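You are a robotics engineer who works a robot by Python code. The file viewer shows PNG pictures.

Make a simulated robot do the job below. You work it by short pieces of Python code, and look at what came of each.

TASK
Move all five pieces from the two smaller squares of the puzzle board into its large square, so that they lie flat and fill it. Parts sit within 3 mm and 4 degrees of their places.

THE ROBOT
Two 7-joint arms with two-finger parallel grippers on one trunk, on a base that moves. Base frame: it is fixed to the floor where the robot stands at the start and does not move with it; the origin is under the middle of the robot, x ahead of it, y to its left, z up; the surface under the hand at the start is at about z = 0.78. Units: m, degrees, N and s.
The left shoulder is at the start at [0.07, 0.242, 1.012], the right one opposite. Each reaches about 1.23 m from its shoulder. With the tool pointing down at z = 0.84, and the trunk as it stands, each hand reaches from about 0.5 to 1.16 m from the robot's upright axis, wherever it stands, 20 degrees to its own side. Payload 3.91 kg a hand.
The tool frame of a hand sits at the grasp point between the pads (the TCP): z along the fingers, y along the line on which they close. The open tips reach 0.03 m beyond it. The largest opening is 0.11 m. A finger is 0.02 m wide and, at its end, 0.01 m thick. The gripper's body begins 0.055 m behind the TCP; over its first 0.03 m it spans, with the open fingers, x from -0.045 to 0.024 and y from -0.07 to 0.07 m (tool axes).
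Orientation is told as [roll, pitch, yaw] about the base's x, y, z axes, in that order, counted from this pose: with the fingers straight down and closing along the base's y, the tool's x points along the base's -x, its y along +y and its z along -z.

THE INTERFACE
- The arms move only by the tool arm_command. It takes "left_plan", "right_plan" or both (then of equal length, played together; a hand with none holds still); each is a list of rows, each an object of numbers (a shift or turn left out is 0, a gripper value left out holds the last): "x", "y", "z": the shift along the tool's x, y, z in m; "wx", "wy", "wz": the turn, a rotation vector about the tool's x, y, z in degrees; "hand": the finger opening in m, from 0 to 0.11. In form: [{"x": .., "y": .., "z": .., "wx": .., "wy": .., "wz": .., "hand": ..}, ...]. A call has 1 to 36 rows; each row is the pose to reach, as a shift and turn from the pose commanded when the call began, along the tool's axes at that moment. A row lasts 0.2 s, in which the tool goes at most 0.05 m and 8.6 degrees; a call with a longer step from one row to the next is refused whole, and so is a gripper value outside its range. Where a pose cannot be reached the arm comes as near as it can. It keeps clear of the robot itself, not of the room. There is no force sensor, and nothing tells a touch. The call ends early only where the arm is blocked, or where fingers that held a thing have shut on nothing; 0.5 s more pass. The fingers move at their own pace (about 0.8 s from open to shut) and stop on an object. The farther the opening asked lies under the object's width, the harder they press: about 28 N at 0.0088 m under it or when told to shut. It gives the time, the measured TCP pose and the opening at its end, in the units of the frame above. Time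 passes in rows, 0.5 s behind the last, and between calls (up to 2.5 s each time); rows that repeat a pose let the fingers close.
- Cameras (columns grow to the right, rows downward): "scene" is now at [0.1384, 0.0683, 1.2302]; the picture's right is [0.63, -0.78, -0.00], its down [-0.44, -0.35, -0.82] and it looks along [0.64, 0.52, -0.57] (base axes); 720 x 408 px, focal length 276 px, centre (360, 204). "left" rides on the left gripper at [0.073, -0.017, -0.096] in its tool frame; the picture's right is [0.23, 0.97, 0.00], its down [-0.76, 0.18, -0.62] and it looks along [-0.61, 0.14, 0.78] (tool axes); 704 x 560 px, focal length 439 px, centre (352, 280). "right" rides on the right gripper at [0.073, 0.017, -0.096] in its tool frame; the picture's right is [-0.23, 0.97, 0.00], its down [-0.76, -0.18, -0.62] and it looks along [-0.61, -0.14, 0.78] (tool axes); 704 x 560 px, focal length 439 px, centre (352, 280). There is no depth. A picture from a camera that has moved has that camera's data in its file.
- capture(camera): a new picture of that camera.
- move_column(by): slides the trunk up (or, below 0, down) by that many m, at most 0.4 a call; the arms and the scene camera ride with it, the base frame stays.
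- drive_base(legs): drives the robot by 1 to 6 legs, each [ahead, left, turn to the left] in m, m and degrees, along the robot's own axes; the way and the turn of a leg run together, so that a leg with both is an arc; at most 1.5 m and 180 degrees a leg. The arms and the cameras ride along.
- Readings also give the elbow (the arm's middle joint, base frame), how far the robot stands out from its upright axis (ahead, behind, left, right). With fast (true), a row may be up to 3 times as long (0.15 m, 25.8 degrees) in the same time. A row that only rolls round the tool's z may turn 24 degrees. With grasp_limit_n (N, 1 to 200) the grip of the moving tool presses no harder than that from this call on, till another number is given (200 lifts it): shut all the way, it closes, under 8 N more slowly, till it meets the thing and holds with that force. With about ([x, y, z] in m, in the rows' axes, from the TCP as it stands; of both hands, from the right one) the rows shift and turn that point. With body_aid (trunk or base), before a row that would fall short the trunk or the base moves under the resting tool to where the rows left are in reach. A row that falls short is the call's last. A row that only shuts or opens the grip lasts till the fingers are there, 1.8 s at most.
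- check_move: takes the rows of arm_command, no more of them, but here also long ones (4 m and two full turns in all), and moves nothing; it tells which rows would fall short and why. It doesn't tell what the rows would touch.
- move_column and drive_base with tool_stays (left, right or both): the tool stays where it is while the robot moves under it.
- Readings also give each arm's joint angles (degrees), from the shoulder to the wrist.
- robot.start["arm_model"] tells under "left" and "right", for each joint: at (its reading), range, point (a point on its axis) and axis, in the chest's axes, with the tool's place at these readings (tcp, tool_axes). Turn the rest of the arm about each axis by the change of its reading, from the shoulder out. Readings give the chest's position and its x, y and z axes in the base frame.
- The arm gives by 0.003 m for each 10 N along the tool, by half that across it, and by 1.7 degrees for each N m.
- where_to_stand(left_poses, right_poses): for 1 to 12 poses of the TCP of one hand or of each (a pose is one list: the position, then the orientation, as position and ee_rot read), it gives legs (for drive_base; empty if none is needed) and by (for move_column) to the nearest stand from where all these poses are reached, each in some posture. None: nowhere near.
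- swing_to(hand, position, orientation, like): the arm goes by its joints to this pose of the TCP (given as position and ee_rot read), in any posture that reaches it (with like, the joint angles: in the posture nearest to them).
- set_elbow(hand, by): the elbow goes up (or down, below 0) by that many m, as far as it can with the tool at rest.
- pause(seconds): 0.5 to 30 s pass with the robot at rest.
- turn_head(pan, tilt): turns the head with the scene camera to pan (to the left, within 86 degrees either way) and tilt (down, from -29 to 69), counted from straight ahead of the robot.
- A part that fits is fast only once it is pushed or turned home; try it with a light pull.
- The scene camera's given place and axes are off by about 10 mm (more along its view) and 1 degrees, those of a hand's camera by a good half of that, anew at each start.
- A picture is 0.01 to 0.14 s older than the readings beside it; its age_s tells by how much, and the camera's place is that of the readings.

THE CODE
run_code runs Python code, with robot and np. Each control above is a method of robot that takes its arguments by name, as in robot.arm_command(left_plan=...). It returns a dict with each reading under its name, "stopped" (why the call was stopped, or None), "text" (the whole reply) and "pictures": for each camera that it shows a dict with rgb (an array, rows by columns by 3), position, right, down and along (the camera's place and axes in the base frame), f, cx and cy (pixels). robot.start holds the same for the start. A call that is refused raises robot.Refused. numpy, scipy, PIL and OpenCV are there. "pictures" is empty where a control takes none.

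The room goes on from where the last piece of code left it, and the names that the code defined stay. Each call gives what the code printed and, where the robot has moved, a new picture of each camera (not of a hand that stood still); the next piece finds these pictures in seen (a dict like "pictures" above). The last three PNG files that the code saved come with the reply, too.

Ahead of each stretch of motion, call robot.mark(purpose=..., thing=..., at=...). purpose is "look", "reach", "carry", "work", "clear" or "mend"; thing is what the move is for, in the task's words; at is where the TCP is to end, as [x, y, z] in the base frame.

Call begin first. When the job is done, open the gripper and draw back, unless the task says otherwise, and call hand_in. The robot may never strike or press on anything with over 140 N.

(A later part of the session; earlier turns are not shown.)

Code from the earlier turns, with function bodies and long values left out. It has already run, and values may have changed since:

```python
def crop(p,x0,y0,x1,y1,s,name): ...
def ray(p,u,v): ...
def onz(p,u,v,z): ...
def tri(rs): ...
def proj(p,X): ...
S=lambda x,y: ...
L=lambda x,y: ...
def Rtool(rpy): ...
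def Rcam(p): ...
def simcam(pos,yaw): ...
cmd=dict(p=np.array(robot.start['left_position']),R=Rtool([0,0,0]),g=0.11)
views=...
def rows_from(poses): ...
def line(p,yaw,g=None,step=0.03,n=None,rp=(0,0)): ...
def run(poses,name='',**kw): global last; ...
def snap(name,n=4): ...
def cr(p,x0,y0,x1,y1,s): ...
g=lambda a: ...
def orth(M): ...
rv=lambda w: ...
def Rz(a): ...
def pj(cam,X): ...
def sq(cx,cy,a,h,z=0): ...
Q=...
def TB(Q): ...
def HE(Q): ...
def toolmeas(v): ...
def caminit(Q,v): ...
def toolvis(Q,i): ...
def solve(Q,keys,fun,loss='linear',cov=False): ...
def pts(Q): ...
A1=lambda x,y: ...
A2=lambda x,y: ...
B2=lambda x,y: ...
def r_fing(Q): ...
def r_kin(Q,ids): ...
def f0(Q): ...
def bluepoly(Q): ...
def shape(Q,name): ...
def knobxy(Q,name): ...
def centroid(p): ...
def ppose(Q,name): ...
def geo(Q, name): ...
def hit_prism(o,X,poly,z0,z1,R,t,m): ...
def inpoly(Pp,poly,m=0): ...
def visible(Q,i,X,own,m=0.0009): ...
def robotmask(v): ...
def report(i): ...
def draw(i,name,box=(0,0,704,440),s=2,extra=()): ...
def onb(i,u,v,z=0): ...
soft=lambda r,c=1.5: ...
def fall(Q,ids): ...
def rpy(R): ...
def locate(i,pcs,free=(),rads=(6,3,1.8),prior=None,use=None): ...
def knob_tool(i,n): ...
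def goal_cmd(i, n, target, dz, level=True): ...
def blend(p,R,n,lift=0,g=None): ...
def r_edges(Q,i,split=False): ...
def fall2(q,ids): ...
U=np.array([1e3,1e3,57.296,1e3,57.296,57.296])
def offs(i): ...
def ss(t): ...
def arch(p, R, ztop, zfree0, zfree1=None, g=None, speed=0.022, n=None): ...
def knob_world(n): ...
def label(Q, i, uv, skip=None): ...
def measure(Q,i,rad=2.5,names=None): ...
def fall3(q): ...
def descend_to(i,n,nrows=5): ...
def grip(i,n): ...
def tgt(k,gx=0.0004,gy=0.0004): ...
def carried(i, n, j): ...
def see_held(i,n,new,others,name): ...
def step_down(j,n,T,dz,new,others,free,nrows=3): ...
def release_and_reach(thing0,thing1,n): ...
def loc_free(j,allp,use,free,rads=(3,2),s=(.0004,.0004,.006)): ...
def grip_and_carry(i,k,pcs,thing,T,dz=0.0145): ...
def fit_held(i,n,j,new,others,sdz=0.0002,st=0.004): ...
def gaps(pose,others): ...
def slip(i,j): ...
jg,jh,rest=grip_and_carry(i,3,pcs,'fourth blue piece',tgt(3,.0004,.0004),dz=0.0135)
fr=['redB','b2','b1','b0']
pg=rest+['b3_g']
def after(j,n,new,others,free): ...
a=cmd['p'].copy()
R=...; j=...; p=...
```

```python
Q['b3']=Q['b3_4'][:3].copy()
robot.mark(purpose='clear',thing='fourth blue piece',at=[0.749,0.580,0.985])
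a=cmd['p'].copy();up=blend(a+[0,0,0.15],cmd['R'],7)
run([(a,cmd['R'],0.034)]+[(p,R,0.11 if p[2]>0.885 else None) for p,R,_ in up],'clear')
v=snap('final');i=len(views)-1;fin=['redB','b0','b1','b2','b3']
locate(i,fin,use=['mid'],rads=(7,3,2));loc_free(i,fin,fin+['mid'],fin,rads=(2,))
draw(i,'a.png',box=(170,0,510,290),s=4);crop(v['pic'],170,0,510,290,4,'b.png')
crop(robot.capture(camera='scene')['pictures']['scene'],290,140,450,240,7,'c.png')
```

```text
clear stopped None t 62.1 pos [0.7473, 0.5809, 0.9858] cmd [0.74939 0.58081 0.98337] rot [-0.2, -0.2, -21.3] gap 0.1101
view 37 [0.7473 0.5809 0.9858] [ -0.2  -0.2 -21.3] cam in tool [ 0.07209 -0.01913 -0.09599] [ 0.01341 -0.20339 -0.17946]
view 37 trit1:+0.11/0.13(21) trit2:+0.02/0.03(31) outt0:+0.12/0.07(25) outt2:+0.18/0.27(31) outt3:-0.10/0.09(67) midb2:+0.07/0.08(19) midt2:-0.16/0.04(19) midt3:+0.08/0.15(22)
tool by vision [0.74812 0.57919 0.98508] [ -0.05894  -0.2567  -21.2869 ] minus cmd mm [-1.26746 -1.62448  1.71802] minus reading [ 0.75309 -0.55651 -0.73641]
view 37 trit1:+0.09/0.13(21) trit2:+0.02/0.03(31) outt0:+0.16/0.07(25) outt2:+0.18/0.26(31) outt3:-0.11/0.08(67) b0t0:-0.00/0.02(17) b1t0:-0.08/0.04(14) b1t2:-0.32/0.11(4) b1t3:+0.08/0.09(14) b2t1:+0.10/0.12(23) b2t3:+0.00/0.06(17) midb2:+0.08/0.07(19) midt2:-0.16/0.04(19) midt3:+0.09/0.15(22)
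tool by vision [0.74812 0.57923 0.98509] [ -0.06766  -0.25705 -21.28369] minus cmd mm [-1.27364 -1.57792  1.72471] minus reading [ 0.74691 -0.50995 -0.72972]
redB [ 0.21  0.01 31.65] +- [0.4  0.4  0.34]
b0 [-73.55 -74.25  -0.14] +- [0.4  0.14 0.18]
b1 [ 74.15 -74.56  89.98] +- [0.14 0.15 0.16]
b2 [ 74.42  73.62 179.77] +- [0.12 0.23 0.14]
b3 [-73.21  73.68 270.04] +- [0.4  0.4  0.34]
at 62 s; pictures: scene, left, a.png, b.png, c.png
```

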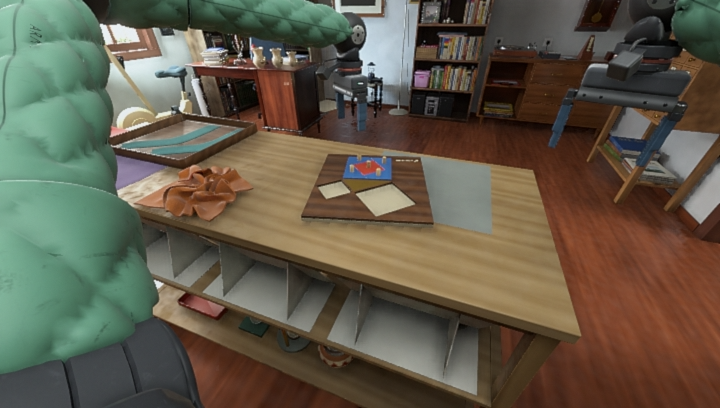

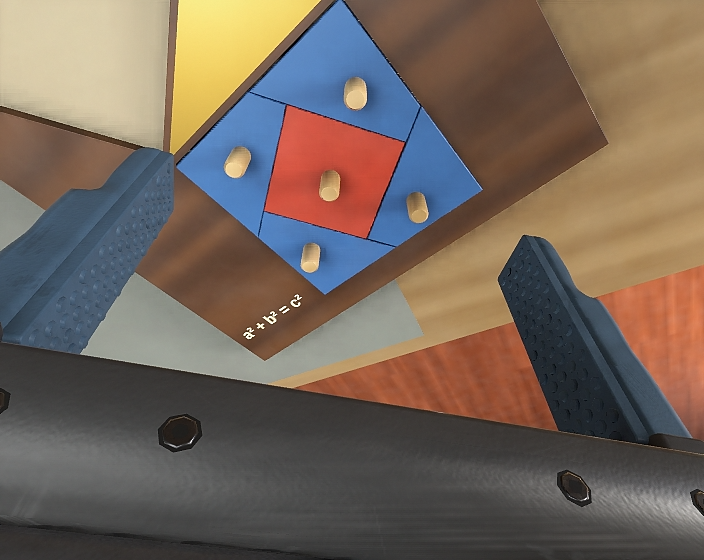

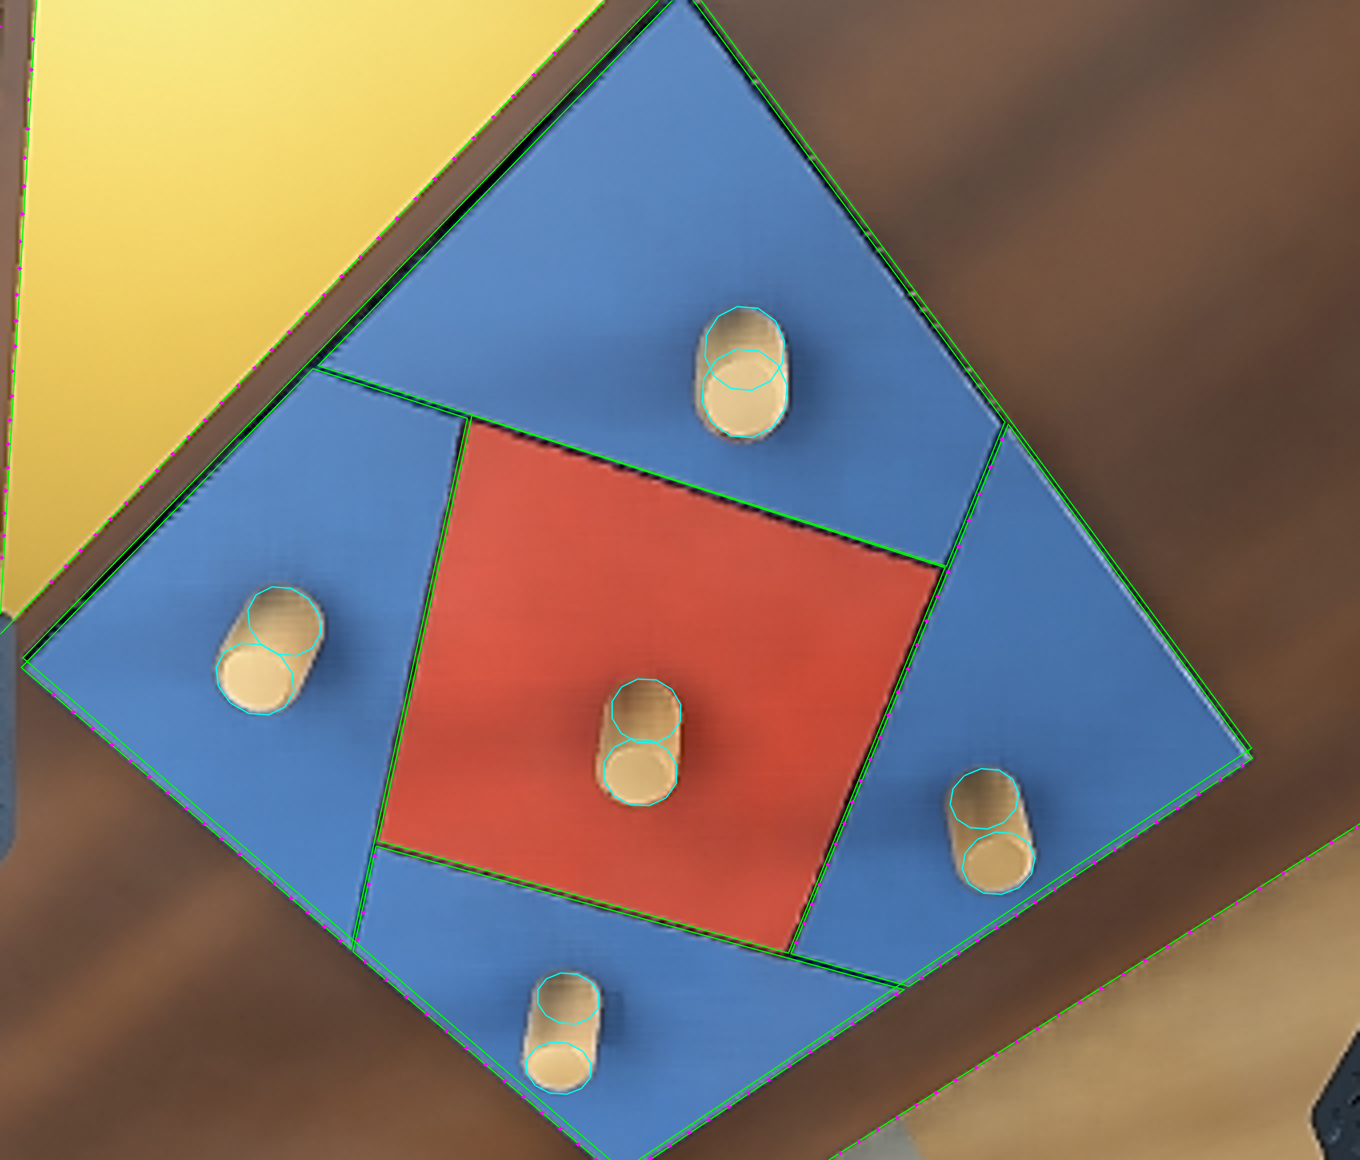

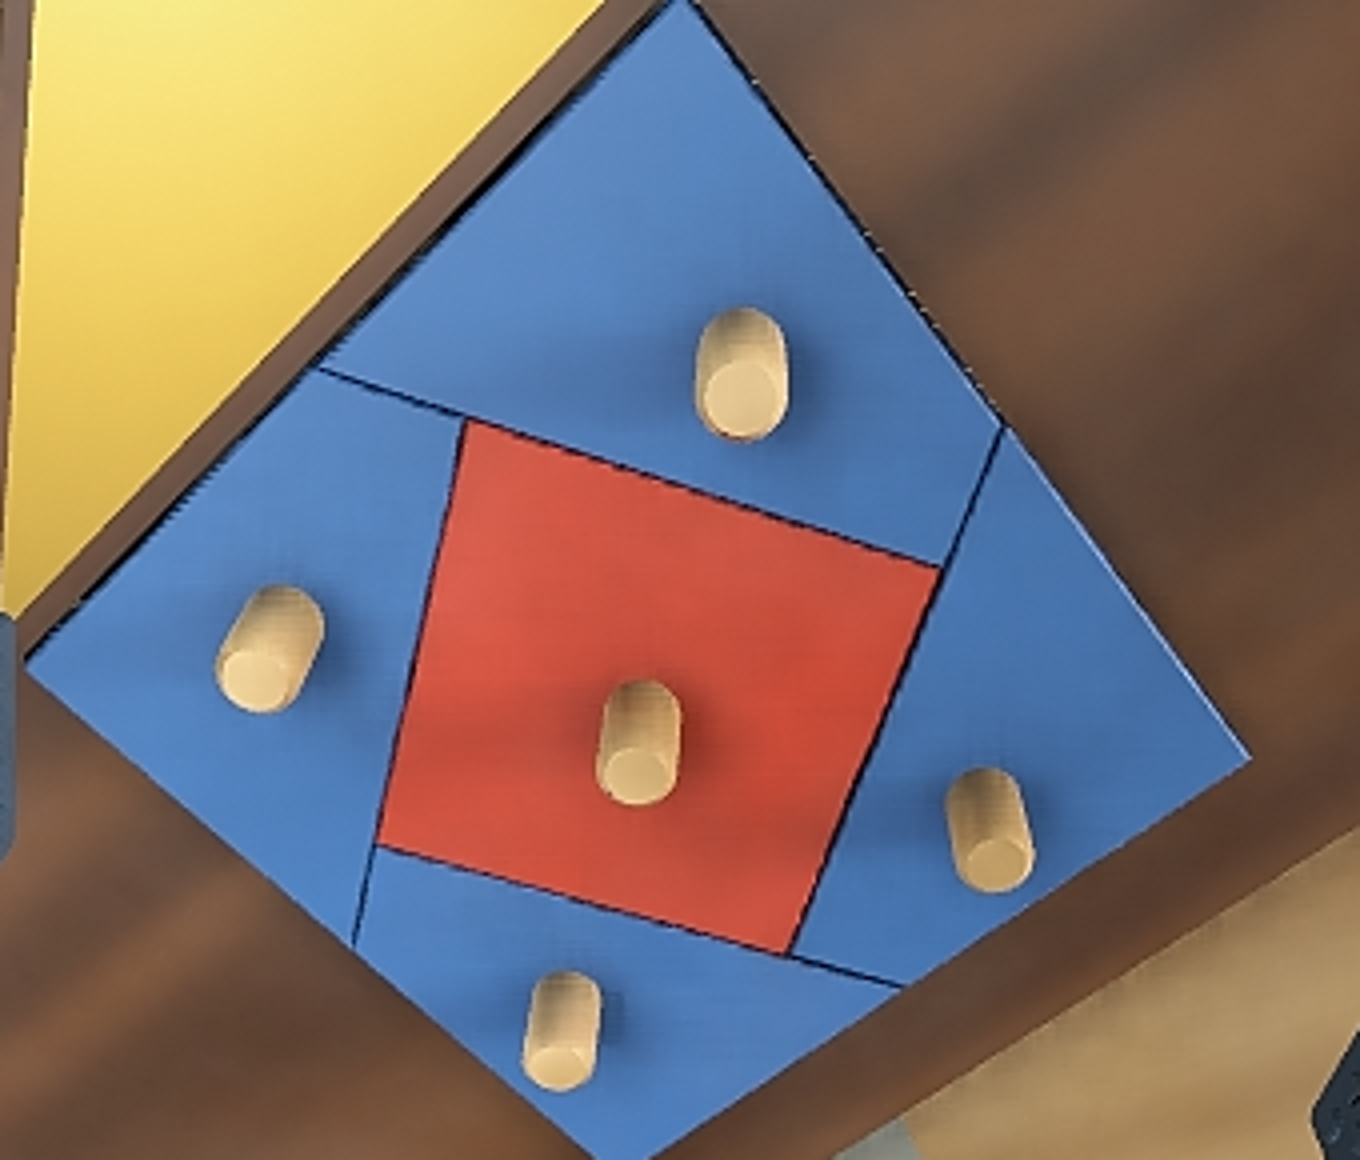

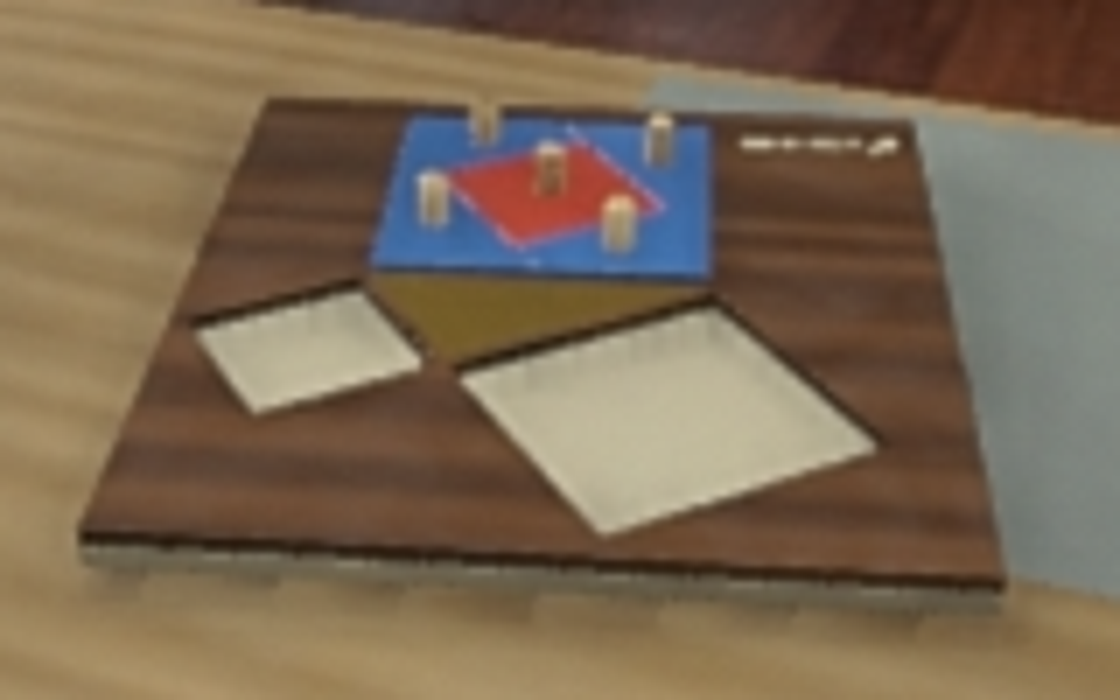

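Request:
hand_in()

```text
Handed in.
```

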